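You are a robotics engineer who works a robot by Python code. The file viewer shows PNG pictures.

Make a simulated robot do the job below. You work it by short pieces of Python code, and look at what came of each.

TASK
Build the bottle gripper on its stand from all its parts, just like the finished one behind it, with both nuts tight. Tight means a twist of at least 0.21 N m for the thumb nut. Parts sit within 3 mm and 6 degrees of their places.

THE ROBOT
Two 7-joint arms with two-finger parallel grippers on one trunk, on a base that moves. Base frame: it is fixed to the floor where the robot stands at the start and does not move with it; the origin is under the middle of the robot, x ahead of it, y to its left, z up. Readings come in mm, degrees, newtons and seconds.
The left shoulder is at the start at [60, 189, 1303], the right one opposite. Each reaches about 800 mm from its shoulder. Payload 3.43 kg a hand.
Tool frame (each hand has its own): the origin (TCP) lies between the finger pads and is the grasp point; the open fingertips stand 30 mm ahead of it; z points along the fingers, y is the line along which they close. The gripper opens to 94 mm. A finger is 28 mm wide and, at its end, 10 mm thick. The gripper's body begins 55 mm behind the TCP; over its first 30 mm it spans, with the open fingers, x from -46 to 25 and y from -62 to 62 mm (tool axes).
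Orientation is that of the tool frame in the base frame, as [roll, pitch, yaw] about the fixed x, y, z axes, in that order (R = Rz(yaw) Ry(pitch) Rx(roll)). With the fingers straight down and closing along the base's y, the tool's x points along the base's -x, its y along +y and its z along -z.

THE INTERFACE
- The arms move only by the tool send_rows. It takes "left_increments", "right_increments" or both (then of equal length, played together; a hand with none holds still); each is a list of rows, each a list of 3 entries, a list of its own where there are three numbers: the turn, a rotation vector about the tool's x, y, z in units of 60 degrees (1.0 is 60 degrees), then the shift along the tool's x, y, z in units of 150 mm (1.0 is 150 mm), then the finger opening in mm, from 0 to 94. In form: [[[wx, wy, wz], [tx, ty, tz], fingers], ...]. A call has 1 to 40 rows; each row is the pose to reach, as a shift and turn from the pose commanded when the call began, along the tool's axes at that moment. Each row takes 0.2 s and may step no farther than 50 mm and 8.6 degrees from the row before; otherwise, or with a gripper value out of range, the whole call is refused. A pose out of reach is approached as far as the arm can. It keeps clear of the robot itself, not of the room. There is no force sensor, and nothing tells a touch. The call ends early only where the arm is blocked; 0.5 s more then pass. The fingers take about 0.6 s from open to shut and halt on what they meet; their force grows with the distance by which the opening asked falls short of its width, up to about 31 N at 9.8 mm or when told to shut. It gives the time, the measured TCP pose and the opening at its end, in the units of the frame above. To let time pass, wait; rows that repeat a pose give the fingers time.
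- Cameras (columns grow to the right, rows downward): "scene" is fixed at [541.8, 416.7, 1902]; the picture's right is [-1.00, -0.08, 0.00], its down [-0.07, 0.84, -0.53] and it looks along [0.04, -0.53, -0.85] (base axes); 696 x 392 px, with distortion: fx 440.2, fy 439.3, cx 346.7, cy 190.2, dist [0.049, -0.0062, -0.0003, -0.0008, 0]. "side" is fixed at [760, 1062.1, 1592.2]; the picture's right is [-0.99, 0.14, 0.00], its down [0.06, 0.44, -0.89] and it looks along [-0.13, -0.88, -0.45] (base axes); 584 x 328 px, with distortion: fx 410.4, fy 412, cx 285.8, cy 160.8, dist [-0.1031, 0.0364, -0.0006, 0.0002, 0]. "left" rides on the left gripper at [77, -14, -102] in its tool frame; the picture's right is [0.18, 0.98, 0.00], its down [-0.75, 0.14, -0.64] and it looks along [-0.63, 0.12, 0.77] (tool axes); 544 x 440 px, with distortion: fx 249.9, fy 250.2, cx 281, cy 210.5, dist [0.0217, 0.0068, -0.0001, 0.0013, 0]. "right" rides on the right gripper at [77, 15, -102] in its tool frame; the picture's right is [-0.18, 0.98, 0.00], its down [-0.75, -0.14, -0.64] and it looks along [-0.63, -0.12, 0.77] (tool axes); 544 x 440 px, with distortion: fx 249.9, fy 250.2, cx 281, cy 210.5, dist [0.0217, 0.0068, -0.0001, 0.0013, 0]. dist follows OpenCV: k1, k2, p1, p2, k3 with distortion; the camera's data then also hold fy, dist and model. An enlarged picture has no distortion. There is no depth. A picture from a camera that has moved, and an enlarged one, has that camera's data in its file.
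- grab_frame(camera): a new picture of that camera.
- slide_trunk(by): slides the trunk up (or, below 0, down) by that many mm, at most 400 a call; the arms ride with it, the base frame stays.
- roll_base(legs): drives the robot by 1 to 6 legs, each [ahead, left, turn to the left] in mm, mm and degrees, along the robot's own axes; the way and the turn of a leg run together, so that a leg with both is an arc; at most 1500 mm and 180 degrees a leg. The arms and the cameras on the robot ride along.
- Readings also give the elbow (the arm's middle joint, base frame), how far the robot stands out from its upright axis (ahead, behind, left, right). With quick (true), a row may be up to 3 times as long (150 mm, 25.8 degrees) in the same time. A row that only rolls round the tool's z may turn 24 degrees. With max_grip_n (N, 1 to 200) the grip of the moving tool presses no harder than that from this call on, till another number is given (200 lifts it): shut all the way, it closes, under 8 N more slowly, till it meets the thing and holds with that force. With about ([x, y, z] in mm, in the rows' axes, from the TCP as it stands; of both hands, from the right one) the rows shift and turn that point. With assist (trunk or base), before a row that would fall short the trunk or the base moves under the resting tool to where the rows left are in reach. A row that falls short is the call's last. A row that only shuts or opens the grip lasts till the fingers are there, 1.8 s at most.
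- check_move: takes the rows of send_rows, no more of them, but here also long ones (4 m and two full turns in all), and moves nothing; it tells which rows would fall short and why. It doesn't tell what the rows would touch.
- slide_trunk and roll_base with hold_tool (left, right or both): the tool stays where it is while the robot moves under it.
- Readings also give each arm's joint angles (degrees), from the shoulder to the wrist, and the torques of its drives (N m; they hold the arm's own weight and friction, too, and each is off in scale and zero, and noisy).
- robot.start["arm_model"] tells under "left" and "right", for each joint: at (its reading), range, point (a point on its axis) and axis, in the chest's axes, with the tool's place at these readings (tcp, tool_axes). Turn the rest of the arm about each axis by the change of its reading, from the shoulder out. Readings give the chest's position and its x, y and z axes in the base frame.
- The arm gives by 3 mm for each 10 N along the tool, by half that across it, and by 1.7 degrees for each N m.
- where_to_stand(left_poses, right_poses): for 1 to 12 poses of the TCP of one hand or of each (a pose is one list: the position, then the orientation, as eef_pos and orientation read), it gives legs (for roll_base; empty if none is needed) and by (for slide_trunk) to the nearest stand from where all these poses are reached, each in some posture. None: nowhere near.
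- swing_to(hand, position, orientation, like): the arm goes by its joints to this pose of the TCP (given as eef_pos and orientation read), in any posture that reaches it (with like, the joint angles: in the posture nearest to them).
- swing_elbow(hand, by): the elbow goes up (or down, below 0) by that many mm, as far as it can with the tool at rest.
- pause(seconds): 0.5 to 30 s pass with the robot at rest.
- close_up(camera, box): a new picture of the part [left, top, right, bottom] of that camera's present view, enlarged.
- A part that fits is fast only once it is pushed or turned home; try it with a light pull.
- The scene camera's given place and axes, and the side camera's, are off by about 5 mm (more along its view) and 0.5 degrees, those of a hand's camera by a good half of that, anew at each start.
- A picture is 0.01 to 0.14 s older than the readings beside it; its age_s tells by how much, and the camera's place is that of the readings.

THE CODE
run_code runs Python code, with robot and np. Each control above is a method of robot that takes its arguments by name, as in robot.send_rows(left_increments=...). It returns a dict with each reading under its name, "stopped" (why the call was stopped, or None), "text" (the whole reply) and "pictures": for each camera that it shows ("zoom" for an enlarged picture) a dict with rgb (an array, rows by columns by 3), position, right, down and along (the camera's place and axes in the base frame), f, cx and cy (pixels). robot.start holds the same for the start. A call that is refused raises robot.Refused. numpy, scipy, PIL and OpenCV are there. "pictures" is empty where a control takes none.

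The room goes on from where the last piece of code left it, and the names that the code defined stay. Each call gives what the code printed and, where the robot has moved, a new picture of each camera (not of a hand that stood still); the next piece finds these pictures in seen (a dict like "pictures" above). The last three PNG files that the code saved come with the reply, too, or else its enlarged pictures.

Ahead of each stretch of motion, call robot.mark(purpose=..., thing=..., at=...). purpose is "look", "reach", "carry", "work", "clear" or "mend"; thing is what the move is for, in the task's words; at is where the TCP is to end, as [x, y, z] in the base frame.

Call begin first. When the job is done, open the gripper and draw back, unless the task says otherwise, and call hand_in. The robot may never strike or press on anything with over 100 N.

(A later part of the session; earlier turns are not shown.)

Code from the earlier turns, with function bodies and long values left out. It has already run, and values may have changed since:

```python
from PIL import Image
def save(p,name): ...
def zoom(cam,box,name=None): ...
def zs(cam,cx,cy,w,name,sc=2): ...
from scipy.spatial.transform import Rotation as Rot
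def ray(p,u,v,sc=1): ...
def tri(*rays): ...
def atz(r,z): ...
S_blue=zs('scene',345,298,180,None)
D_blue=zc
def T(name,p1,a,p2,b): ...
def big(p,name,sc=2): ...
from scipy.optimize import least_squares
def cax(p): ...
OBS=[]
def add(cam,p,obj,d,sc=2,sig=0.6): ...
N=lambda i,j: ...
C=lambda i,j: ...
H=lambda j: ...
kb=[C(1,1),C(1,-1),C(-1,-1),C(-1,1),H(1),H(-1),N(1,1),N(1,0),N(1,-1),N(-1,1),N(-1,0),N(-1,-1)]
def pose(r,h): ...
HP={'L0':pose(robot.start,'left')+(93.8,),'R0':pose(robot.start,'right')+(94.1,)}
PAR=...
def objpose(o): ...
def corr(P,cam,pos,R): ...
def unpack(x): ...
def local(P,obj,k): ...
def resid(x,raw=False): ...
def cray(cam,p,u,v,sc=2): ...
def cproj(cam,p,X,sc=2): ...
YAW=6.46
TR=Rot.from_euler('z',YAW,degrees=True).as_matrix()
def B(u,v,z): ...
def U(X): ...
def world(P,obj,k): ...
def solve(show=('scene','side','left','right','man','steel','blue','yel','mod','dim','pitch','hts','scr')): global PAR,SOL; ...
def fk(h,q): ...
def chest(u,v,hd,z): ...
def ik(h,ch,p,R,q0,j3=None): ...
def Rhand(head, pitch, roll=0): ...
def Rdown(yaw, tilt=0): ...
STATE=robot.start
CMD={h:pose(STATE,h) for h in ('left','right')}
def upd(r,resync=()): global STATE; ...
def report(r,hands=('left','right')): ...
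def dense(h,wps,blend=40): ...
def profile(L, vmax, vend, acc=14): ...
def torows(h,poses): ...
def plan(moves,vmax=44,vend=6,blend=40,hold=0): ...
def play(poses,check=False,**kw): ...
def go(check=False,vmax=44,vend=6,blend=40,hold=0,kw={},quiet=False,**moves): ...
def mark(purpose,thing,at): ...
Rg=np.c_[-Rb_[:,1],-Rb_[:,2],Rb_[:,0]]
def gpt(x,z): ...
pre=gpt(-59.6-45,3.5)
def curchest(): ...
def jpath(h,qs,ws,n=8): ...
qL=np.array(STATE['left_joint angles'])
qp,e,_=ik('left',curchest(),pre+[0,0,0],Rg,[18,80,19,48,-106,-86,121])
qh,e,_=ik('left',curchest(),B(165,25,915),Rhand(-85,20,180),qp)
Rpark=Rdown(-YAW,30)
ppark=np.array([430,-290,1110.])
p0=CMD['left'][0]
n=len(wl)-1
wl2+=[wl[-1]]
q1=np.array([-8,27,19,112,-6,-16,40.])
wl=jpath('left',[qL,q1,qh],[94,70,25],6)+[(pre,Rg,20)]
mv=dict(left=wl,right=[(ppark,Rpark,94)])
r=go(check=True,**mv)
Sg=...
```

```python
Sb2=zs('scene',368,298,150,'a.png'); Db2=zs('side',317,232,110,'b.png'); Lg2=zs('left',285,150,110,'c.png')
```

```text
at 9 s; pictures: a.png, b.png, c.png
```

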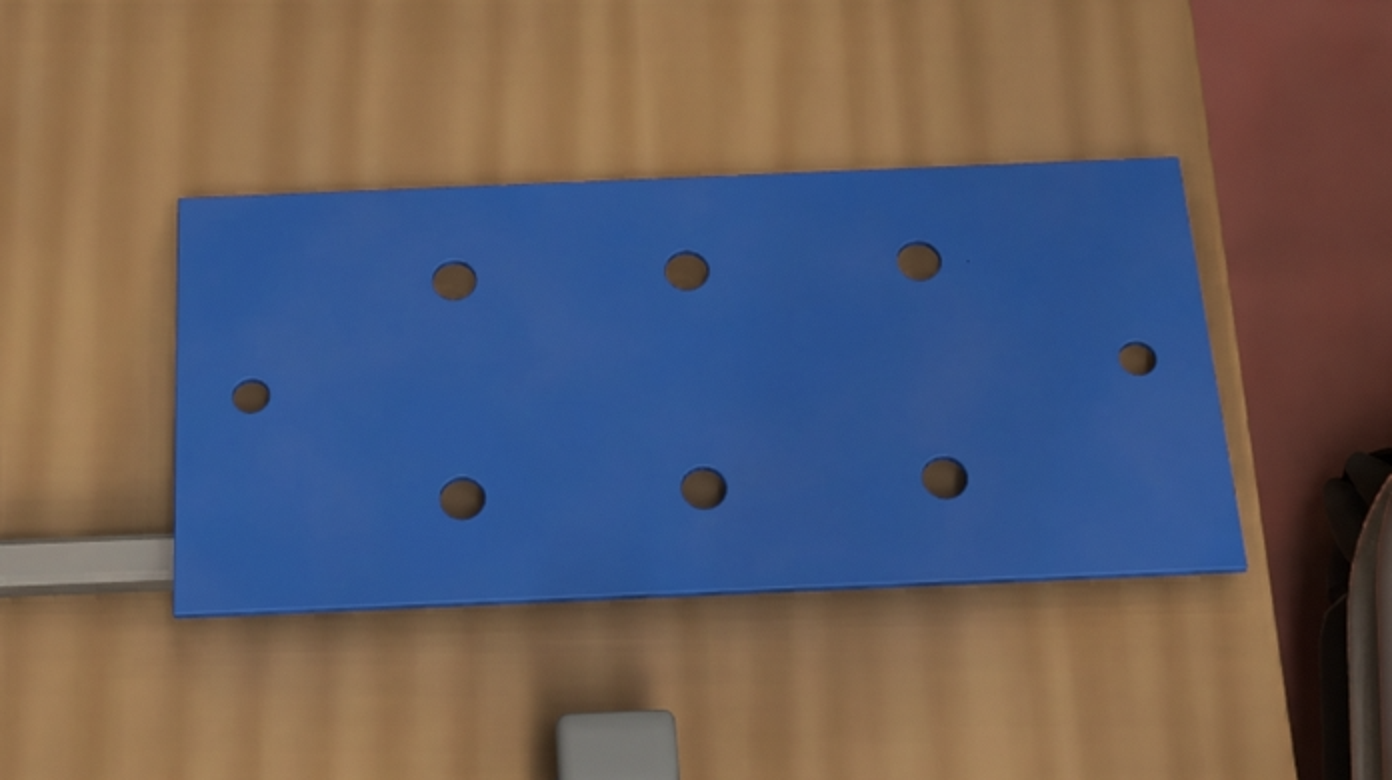

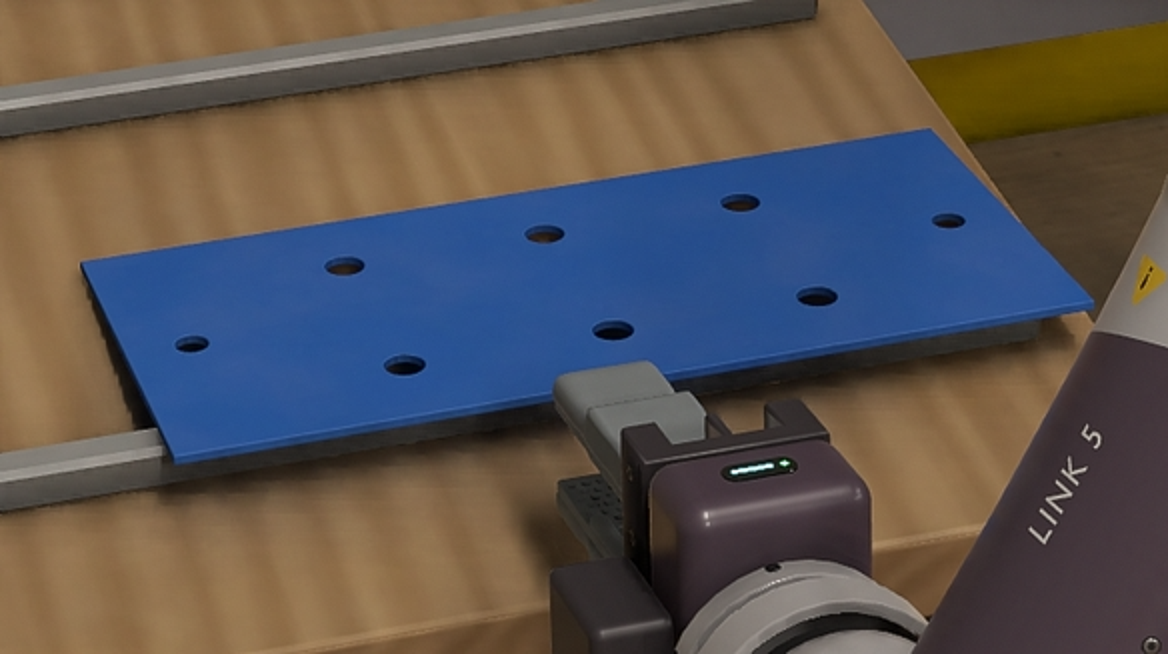

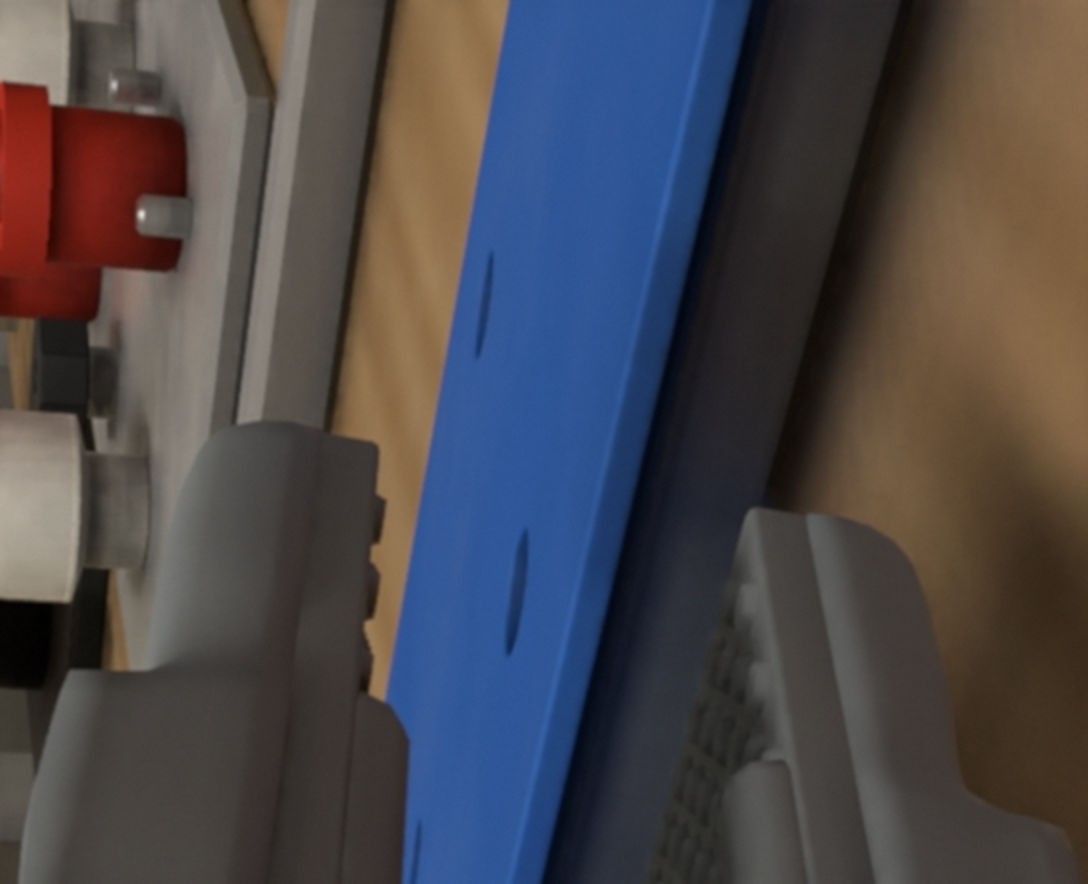

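```python
PAR['blue2']=PAR['blue'].copy()
add('scene',Sb2,'blue2',dict(zip(kb,[(179,199),(1178,157),(1246,567),(174,612),(251,396),(1137,358),(454,280),(687,270),(919,261),(462,498),(704,488),(945,478)])))
add('side',Db2,'blue2',dict(zip(kb,[(80,262),(930,129),(1094,302),(175,458),(191,344),(948,220),(344,266),(544,234),(740,202),(404,365),(613,329),(817,296)])))
HP['L1']=pose(STATE,'left')+(20.4,)
add('scene',Sg,'L1',{('scr',-1,-1):(626,606),('scr',1,-1):(697,603)},sig=1.5)
solve(('scene','side','blue2','blue','man','scr','pitch'))
print(U(PAR['blue2'][:3]))
t2,R2=objpose(PAR['blue2'])
print([U(t2+R2@np.array([x,y,0])) for x in (-59.6,59.6) for y in (-137.5,137.5)])
print('rail',U(tri(cray('scene',S_blue,1284,482),cray('side',D_blue,1070,294))[0]), U(atz(cray('scene',Sb2,100,582),835)),U(atz(cray('scene',Sb2,100,540),835)))
Ra=zs('right',230,100,260,'a.png'); Rb2=zs('right',260,195,200,'b.png'); Rc2=zs('right',455,90,178,'c.png')
```

```text
scene [ 3.42  3.37 11.68  0.03 -0.08  0.49] +- [1.21 1.02 2.31 0.05 0.08 0.08]
side [ 2.92  1.11 -4.29 -0.23 -0.18  0.15] +- [1.8  1.19 2.88 0.04 0.09 0.06]
blue2 [520.77  51.98 833.4  -83.17   0.08   8.19] +- [0.45 0.98 1.45 0.11 0.11 0.16]
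blue [576.46  86.6  837.06 -83.13   0.22  11.65] +- [0.48 0.99 1.45 0.1  0.09 0.15]
man [ 548.   -344.48  891.09    6.47] +- [0.85 1.38 1.39 0.1 ]
scr [  7.53  15.89 -49.35] +- [0.3  1.06 1.23]
pitch [62.95] +- [0.15]
rms 0.5074224029130093
[ 144.53 -121.35  833.4 ]
[array([  6.66, -63.21, 841.71]), array([281.65, -61.51, 842.07]), array([   7.41, -181.19,  824.72]), array([ 282.41, -179.49,  825.09])]
rail [ 17.33 -83.11 834.34] [301.41 -72.25 835.  ] [301.59 -83.16 835.  ]
Traceback (most recent call last):
  File "code23", line 12, in <module>
    Ra=zs('right',230,100,260,'a.png'); Rb2=zs('right',260,195,200,'b.png'); Rc2=zs('right',455,90,178,'c.png')
  File "code2", line 5, in zs
    p=zoom(cam,[cx-w/2,cy-h/2,cx+w/2,cy+h/2])
  File "code1", line 8, in zoom
    r=robot.close_up(camera=cam,box=box)
Refused: -5.147058823529406 is not a number from 0 to 440
at 9 s; pictures: none, as the robot has not moved
```

```python
from PIL import ImageDraw
def zs(cam,cx,cy,w,name,sc=2):
    W,Hh={'scene':(696,392),'side':(584,328),'left':(544,440),'right':(544,440)}[cam]
    h=w*Hh/W; cx=min(max(cx,w/2),W-w/2); cy=min(max(cy,h/2),Hh-h/2)
    p=zoom(cam,[max(cx-w/2,0),max(cy-h/2,0),min(cx+w/2,W),min(cy+h/2,Hh)]); p['cam']=cam
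    if name: big(p,name,sc)
    return p
def overlay(cam,p,name,lines=(),pts=(),sc=2):
    im=Image.fromarray(np.asarray(p['rgb']).astype(np.uint8)); im=im.resize((im.width*sc,im.height*sc),Image.BICUBIC); d=ImageDraw.Draw(im)
    for l in lines:
        uv=cproj(cam,p,np.array(l),sc); d.line([tuple(x) for x in uv],fill=(0,255,0),width=1)
    for X in pts:
        u,v=cproj(cam,p,X,sc); d.line([u-5,v,u+5,v],fill=(255,0,255)); d.line([u,v-5,u,v+5],fill=(255,0,255))
    im.save(name)
def circ(c,r,R=np.eye(3),n=32): 
    a=np.linspace(0,2*np.pi,n+1); return np.array(c)+np.c_[r*np.cos(a),r*np.sin(a),0*a]@R.T
def fingers(p,R,w):
    out=[]
    for s in (-1,1):
        out.append([p+R@np.array(x) for x in [(14,s*w/2,-30),(14,s*w/2,30),(-14,s*w/2,30),(-14,s*w/2,-30)]])
        out.append([p+R@np.array(x) for x in [(14,s*w/2,30),(14,s*(w/2+10),30),(14,s*(w/2+10),0)]])
    return out
pl,Rl=pose(STATE,'left')
ls=[[t2+R2@np.array([x,y,z]) for y in (-60,137.5)] for x,z in ((-59.6,0),(-59.6,-3),(59.6,0))]+[circ(t2+R2@np.array([x,y,0]),6,R2) for x in (-31.5,31.5) for y in (-63,0,63)]
overlay('left',Lg2,'a.png',ls+fingers(pl,Rl,20.4))
Ra=zs('right',230,100,260,'b.png'); Rb2=zs('right',260,205,150,'c.png')
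```

```text
at 9 s; pictures: a.png, b.png, c.png
```

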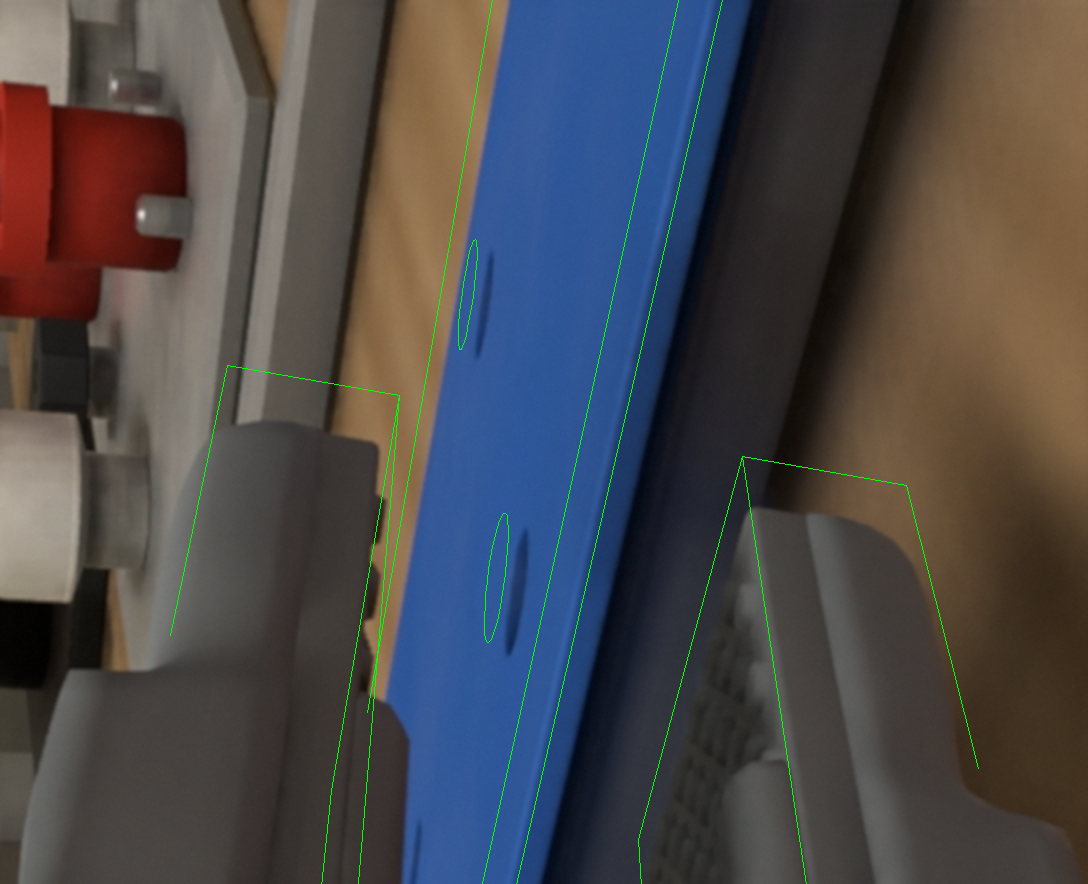

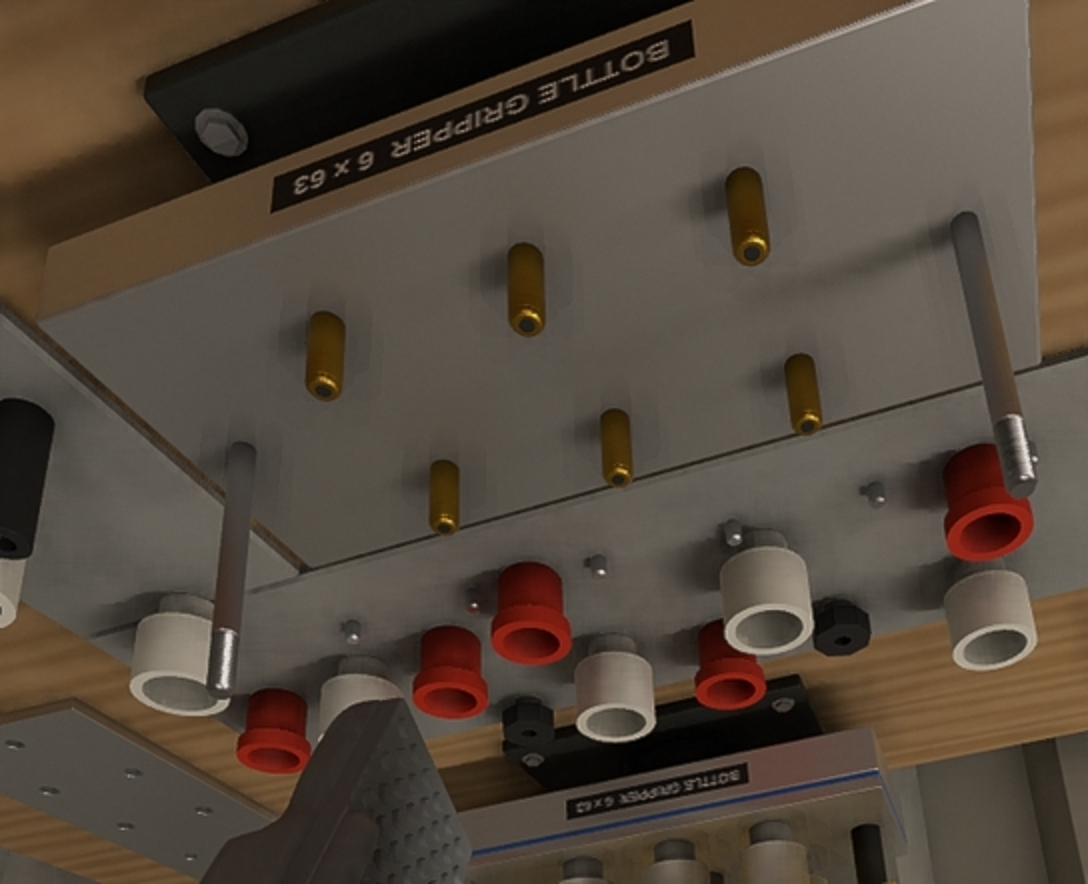

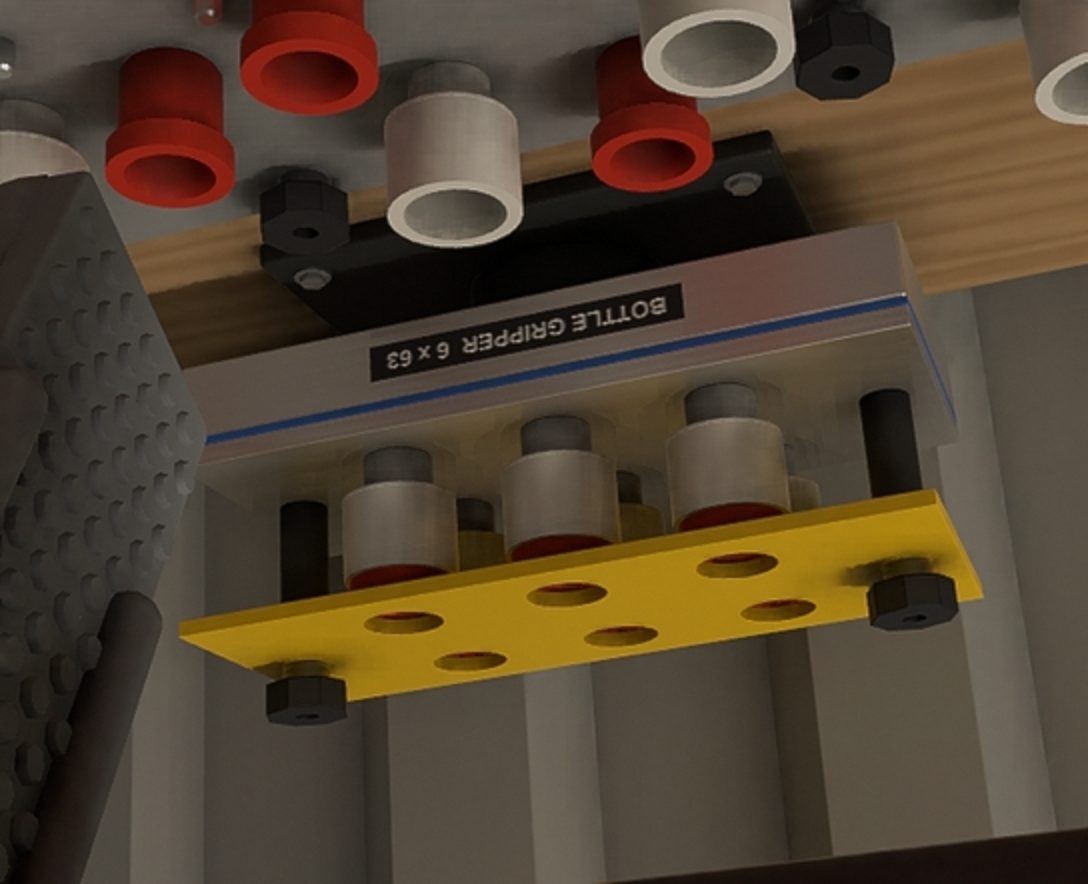

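```python
add('left',Lg2,'blue2',{N(1,1):(485,305),N(-1,1):(517,592)},sig=1.5)
add('right',Ra,'man',{N(-1,-1):(324,390),N(-1,0):(527,325),N(-1,1):(752,253),N(1,-1):(444,527),N(1,0):(620,480),N(1,1):(808,426),H(-1):(219,693),H(1):(1022,490)})
for n,uv in dict(linA=(988,529),cupA=(994,646),cupB=(769,627),cupC=(615,721),linC=(531,640),linD=(450,697),linE=(272,754),linB=(730,690),nutA=(844,641),nutB=(529,733)).items(): add('right',Ra,n,{('t',):uv})
add('right',Rb2,'mod',{C(-1,-1):(181,635),C(-1,1):(937,504),C(1,1):(983,597),N(-1,-1):(404,622),N(-1,0):(566,594),N(-1,1):(737,565),N(1,-1):(470,661),N(1,0):(620,636),N(1,1):(779,609),H(-1):(307,716),H(1):(914,618)},sig=0.8)
VIEW={}
def vkey(cam,pos): return 'v_%s_%.1f_%.1f_%.1f'%(cam,*pos)
def resid(x,raw=False):
    P=unpack(x); r=[]; cache={}
    for cam,pos,R,xn,yn,f,obj,k,sig in OBS:
        vk=vkey(cam,pos)
        if vk not in cache:
            o,Rc=corr(P,cam,pos,R)
            if vk in P: o=o+P[vk][:3]; Rc=Rot.from_rotvec(np.radians(P[vk][3:])).as_matrix()@Rc
            cache[vk]=(o,Rc)
        o,Rc=cache[vk]; q=Rc.T@(world(P,obj,k)-o)
        r+=[(q[0]/q[2]-xn)*f/sig,(q[1]/q[2]-yn)*f/sig]
    if raw: return np.array(r).reshape(-1,2)
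    for c in ('scene','side'): r+=list(P[c]/[4,4,7,.4,.4,.4])
    for c in ('left','right'): r+=list(P[c]/[2.2,2.2,3,.25,.25,.25])
    r+=[(P['scr'][1]-15)/1.5,(P['scr'][2]+49)/4,(P['pitch'][0]-63)/0.3]
    for k in P:
        if k.startswith('v_'): r+=list(P[k]/[.6,.6,.6,.12,.12,.12])
    return np.array(r)
def addviews():
    for o in OBS:
        if o[0] in ('left','right'): PAR.setdefault(vkey(o[0],o[1]),np.zeros(6))
addviews()
solve(('scene','side','left','right','blue2','man','scr','pitch','dim','hts','steel'))
print({k:v for k,v in PAR.items() if k[:2]=='v_'})
t2,R2=objpose(PAR['blue2'])
print([U(t2+R2@np.array([x,y,0])) for x in (-59.6,59.6) for y in (-137.5,137.5)])
```

```text
scene [ 2.82  3.41 11.94  0.04 -0.04  0.51] +- [1.16 0.94 1.97 0.05 0.07 0.07]
side [ 2.16  1.45 -4.45 -0.24 -0.15  0.15] +- [1.68 0.97 2.5  0.04 0.08 0.06]
left [-1.24 -1.72 -2.07  0.1  -0.06 -0.06] +- [0.78 0.94 1.02 0.13 0.12 0.13]
right [-0.78 -2.27  1.07 -0.08  0.01 -0.16] +- [1.08 0.97 0.88 0.1  0.11 0.1 ]
blue2 [520.66  51.29 832.17 -83.21   0.06   8.19] +- [0.44 0.62 0.77 0.11 0.11 0.15]
man [ 547.74 -345.49  890.06    6.45] +- [0.79 0.89 0.83 0.09]
scr [  7.54  15.67 -48.9 ] +- [0.3  0.92 0.98]
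pitch [63.02] +- [0.12]
dim [118.07 119.29 275.29  25.17  92.09  20.4   65.36  76.2 ] +- [0.23 0.26 0.52 0.35 0.41 0.28 0.68 0.66]
hts [876.69 865.04 887.16 849.31] +- [0.88 0.88 1.1  0.97]
steel [ 912.76 -760.87  827.96  -85.68] +- [1.64 1.83 1.13 0.12]
rms 0.5503813833673303
{'v_right_214.2_-371.7_1281.8': array([ 0.01, -0.49,  0.23, -0.02, -0.  , -0.01]), 'v_left_274.1_-17.6_1268.9': array([ 0.08,  0.03,  0.15, -0.  , -0.01,  0.01]), 'v_left_445.7_271.4_896.5': array([-0.18, -0.22,  0.11, -0.02, -0.  , -0.03]), 'v_right_311.1_-275.5_1159.8': array([ 0.08,  0.44, -0.38, -0.02, -0.01,  0.04])}
[array([  6.51, -63.8 , 840.5 ]), array([281.51, -62.27, 840.81]), array([   7.19, -181.78,  823.53]), array([ 282.18, -180.25,  823.83])]
at 9 s; pictures: none, as the robot has not moved
```

```python
off=pose(STATE,'left')[0]-CMD['left'][0]
CMD['left']=(CMD['left'][0]+off*0.7,CMD['left'][1])
Rg2=Rhand(-90+0.33,11.6,180)
edge=t2+R2@np.array([-59.65,31.5,-3-2.5])   # lower pad passes here
pg=edge+Rg2@np.array([0,-7,-30+9.5]); print(U(pg))
mark('reach','blue gasket',pg)
go(left=[(pg-Rg2[:,2]*16,Rg2,14,10),(pg,Rg2,14)],vmax=18,vend=4)
Lg3=zs('left',285,160,130,'a.png')
```

```text
[175.41 -43.35 846.23]
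t 10.1 stopped None base [-383.49 -115.18] -6.6 chest z 1142.5
left uvz [175.85 -43.26 846.3 ] err [0.44 0.09 0.07] [-0.1  -0.    0.21] w 14.1 q [17.6, 86.7, 7.3, 56.2, -104.8, -85.2, 119.3] tq [-0.09, -16.66, -8.36, -3.3, 0.46, -1.01, 0.01]
at 10 s; pictures: scene, left, side, a.png
```

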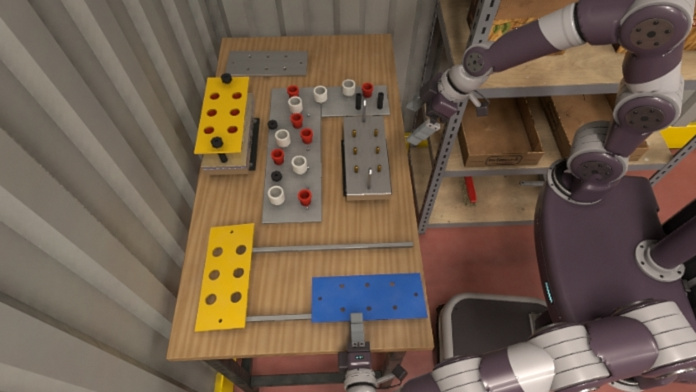

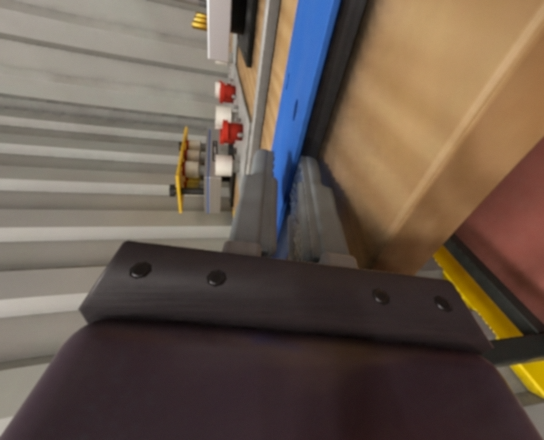

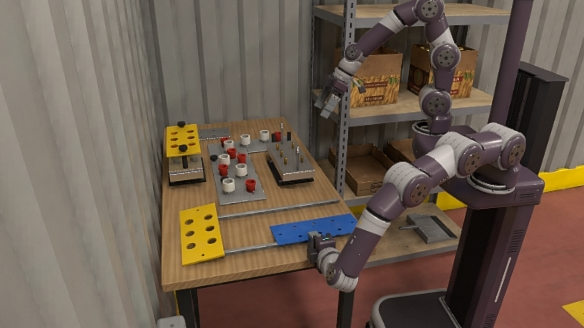

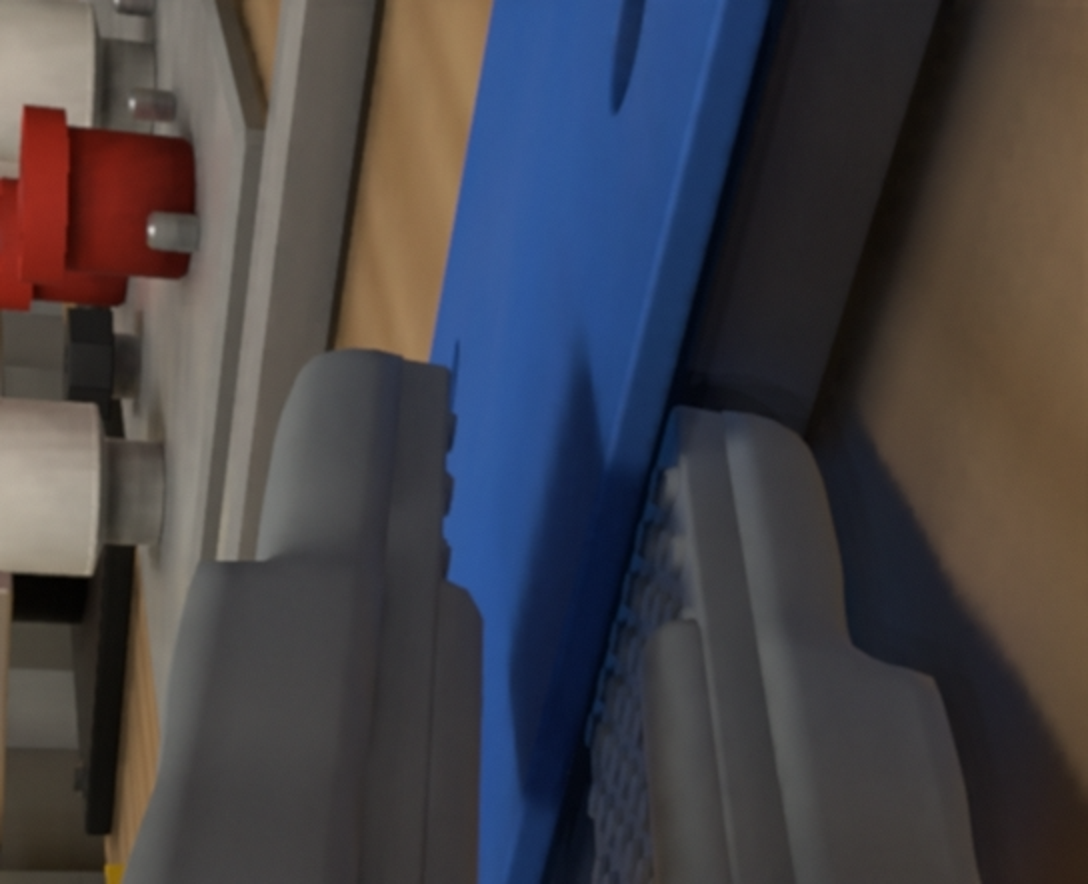

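```python
def grip(h,w,n=None,rows=1):
    kw={} if n is None else dict(max_grip_n=n)
    r=play({h:[(CMD[h][0],CMD[h][1],w)]*rows},**kw); print('width',r[h+'_gripper_width'],'t',r['t'],r[h+'_joint torques']); return r
grip('left',0)
p1=B(175.4,-22,868)
mark('carry','blue gasket',p1)
go(left=[(p1,Rhand(-90+0.33,0,180),0)],vmax=20,vend=8)
Sb3=zs('scene',368,312,160,'a.png'); Db3=zs('side',317,228,120,'b.png'); Lg3=zs('left',285,160,130,'c.png')
```

```text
width 2.6 t 10.7 [-0.05, -16.65, -8.23, -3.22, 0.46, -1.1, 0.06]
t 12.1 stopped None base [-383.49 -115.18] -6.6 chest z 1142.5
left uvz [177.32 -21.39 868.7 ] err [1.92 0.61 0.7 ] [-0.    0.1   0.01] w 2.4 q [20.5, 92.8, 4.7, 49.9, -101.6, -97.3, 121.8] tq [-0.53, -17.09, -8.69, -3.68, 0.79, -1.28, 0.01]
at 12 s; pictures: scene, left, side, a.png, b.png, c.png
```

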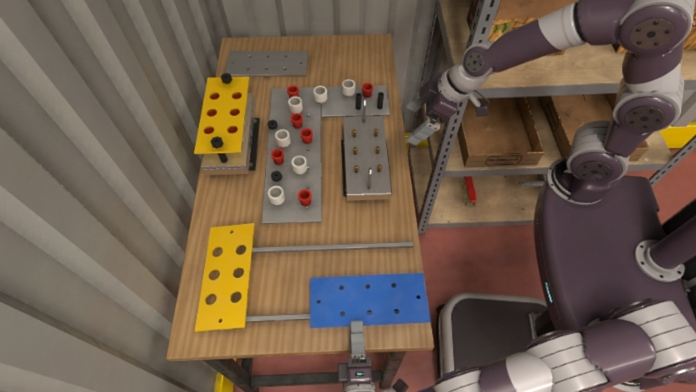

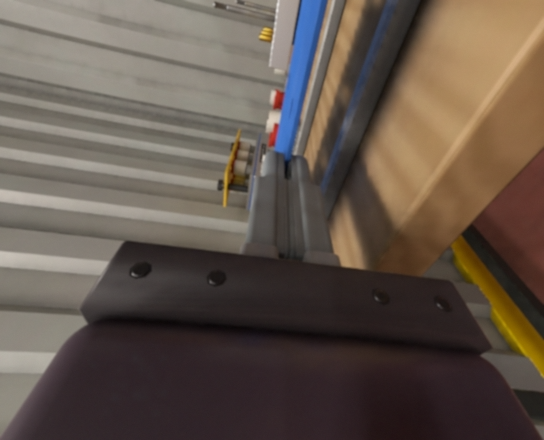

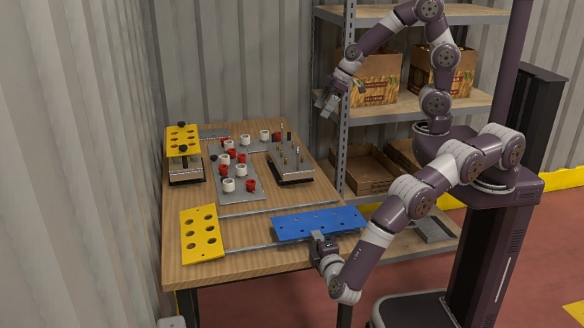

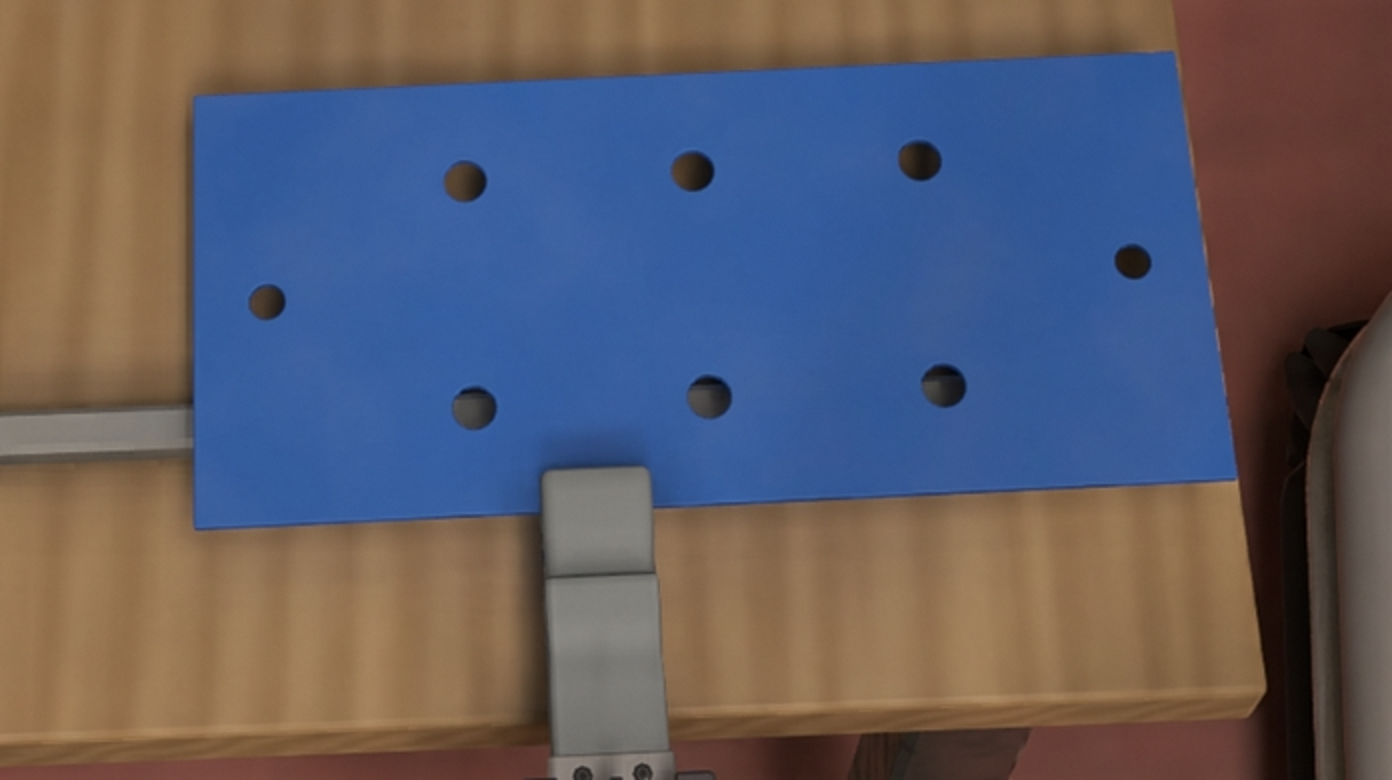

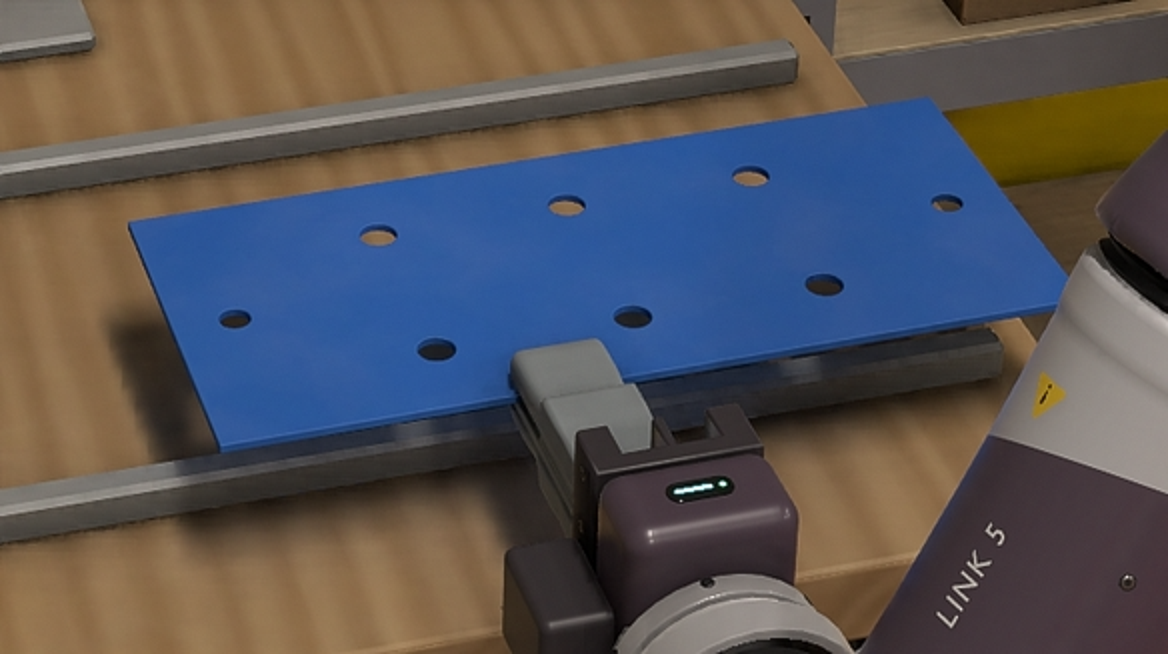

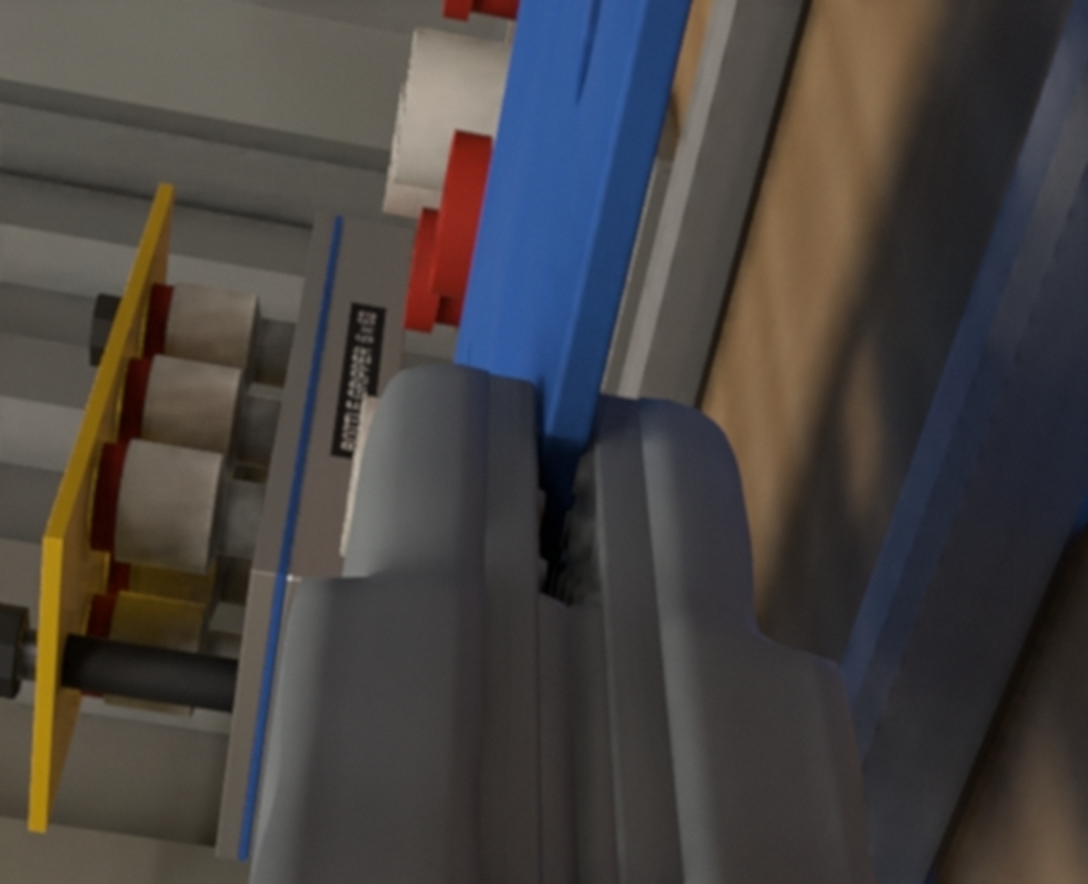

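```python
def fitplate(obs,x0,show=True):
    # obs: list of (cam,pic,{feat:(u,v)}) in 2x pixels
    def f(x):
        t,R=objpose(x); r=[]
        for cam,p,d in obs:
            X=np.array([t+R@local(PAR,'p',k) for k in d]); r+=list((cproj(cam,p,X).reshape(-1,2)-np.array(list(d.values()))).ravel())
        return np.array(r)
    s=least_squares(f,x0,loss='soft_l1',f_scale=1.5)
    if show: print('plate uvz',U(s.x[:3]),'yaw',round(s.x[3]-YAW,2),'tilts',s.x[4:],'rms px',round(np.sqrt((f(s.x)**2).mean()),2))
    return s.x
o=[('scene',Sb3,dict(zip(kb,[(194,97),(1173,52),(1237,477),(194,526),(267,302),(1133,261),(465,181),(692,171),(920,160),(474,408),(709,397),(943,385)]))),
   ('side',Db3,{k:v for k,v in zip(kb,[(128,222),(930,97),None,(219,446),(234,319),(947,203),(378,235),(566,206),(750,176),(436,349),(632,317),(824,284)]) if v})]
xb=fitplate(o,PAR['blue2'])
tb3,Rb3=objpose(xb); pl,Rl=CMD['left']
print('in hand',Rl.T@(tb3-pl),Rl.T@Rb3)
```

```text
plate uvz [ 145.46 -102.04  871.22] yaw -89.47 tilts [-0.03  0.5 ] rms px 0.49
in hand [30.4  -3.22 79.86] [[-0.   -1.   -0.  ]
 [ 0.01  0.   -1.  ]
 [ 1.   -0.    0.01]]
at 12 s; pictures: none, as the robot has not moved
```

```python
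def roll_to(u,v,hd,**kw):
    x,y,h0=STATE['robot x, y, heading']; d=B(u,v,0)[:2]-np.array([x,y]); th=np.radians(YAW+hd-h0)
    c,s=np.cos(np.radians(h0)),np.sin(np.radians(h0)); dl=np.array([c*d[0]+s*d[1],-s*d[0]+c*d[1]])
    if abs(th)>1e-4:
        V=np.array([[np.sin(th),-(1-np.cos(th))],[1-np.cos(th),np.sin(th)]])/th; dl=np.linalg.solve(V,dl)
    leg=[float(dl[0]),float(dl[1]),float(np.degrees(th))]; print('leg',leg)
    r=robot.roll_base(legs=[leg],**kw); upd(r,('left','right')); report(r); return r
mark('carry','blue gasket',B(47,-487.5,1000))
mv=dict(left=[(B(165,-40,950),Rhand(-80,0,180),0,60),(B(150,-170,1005),Rhand(-45,0,180),0,80),(np.array([487,-187,1005.]),Rhand(-YAW,0,180),0)])
r=go(check=True,vmax=36,**mv)
if 'every row' in r['text']:
    go(vmax=36,**mv)
    roll_to(-440,-300,0)
```

```text
17 rows: every row is in reach
t 16.0 stopped None base [-383.49 -115.18] -6.6 chest z 1144.5
left uvz [  86.17 -355.35 1005.2 ] err [ 2.08 -0.34  0.2 ] [ 0.05  0.4  -0.3 ] w 2.4 q [-59.2, 58.3, 14.1, 84.4, 61.1, -78.1, 70.0] tq [-0.18, -16.29, -8.96, -4.09, -0.61, -1.36, 0.01]
leg [-45.863862402573, -187.84825483955862, 6.56]
t 18.1 stopped None base [-436.57 -299.48] -0.1 chest z 1143.9
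left uvz [  53.05 -485.15 1006.  ] err [0. 0. 0.] [0. 0. 0.] w 2.4 q [-59.2, 58.4, 14.2, 84.4, 61.0, -78.3, 69.9] tq [-0.1, -17.12, -9.08, -4.01, -0.55, -1.34, 0.01]
right uvz [  -8.13 -587.31 1110.5 ] err [0. 0. 0.] [0. 0. 0.] w 94.1 q [20.5, -3.3, 16.8, 119.7, 29.4, 20.7, -45.7] tq [-0.39, -5.56, -7.3, -3.38, -0.01, -0.33, -0.03]
at 18 s; pictures: scene, right, left, side
```

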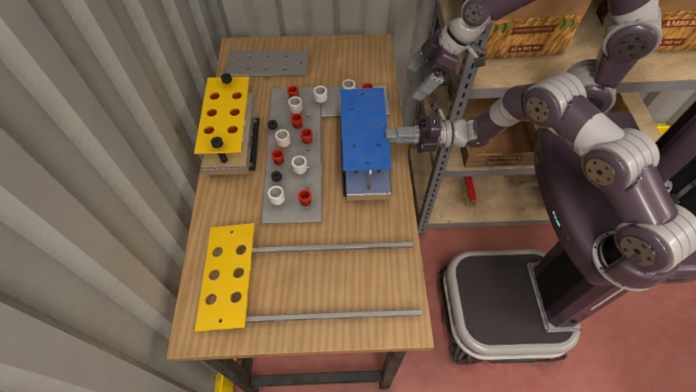

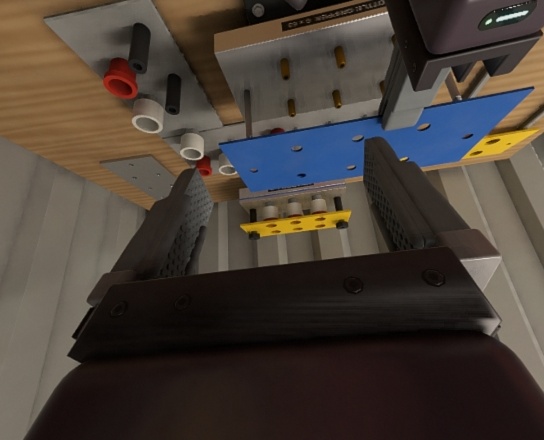

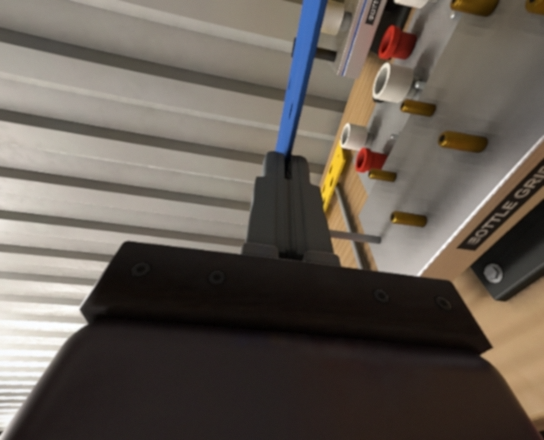

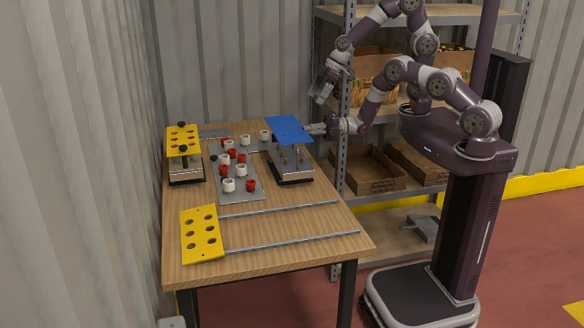

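```python
Sb4=zs('scene',366,131,165,'a.png'); Db4=zs('side',292,135,97,'b.png'); Rb4=zs('right',370,130,340,'c.png')
```

```text
at 18 s; pictures: a.png, b.png, c.png
```

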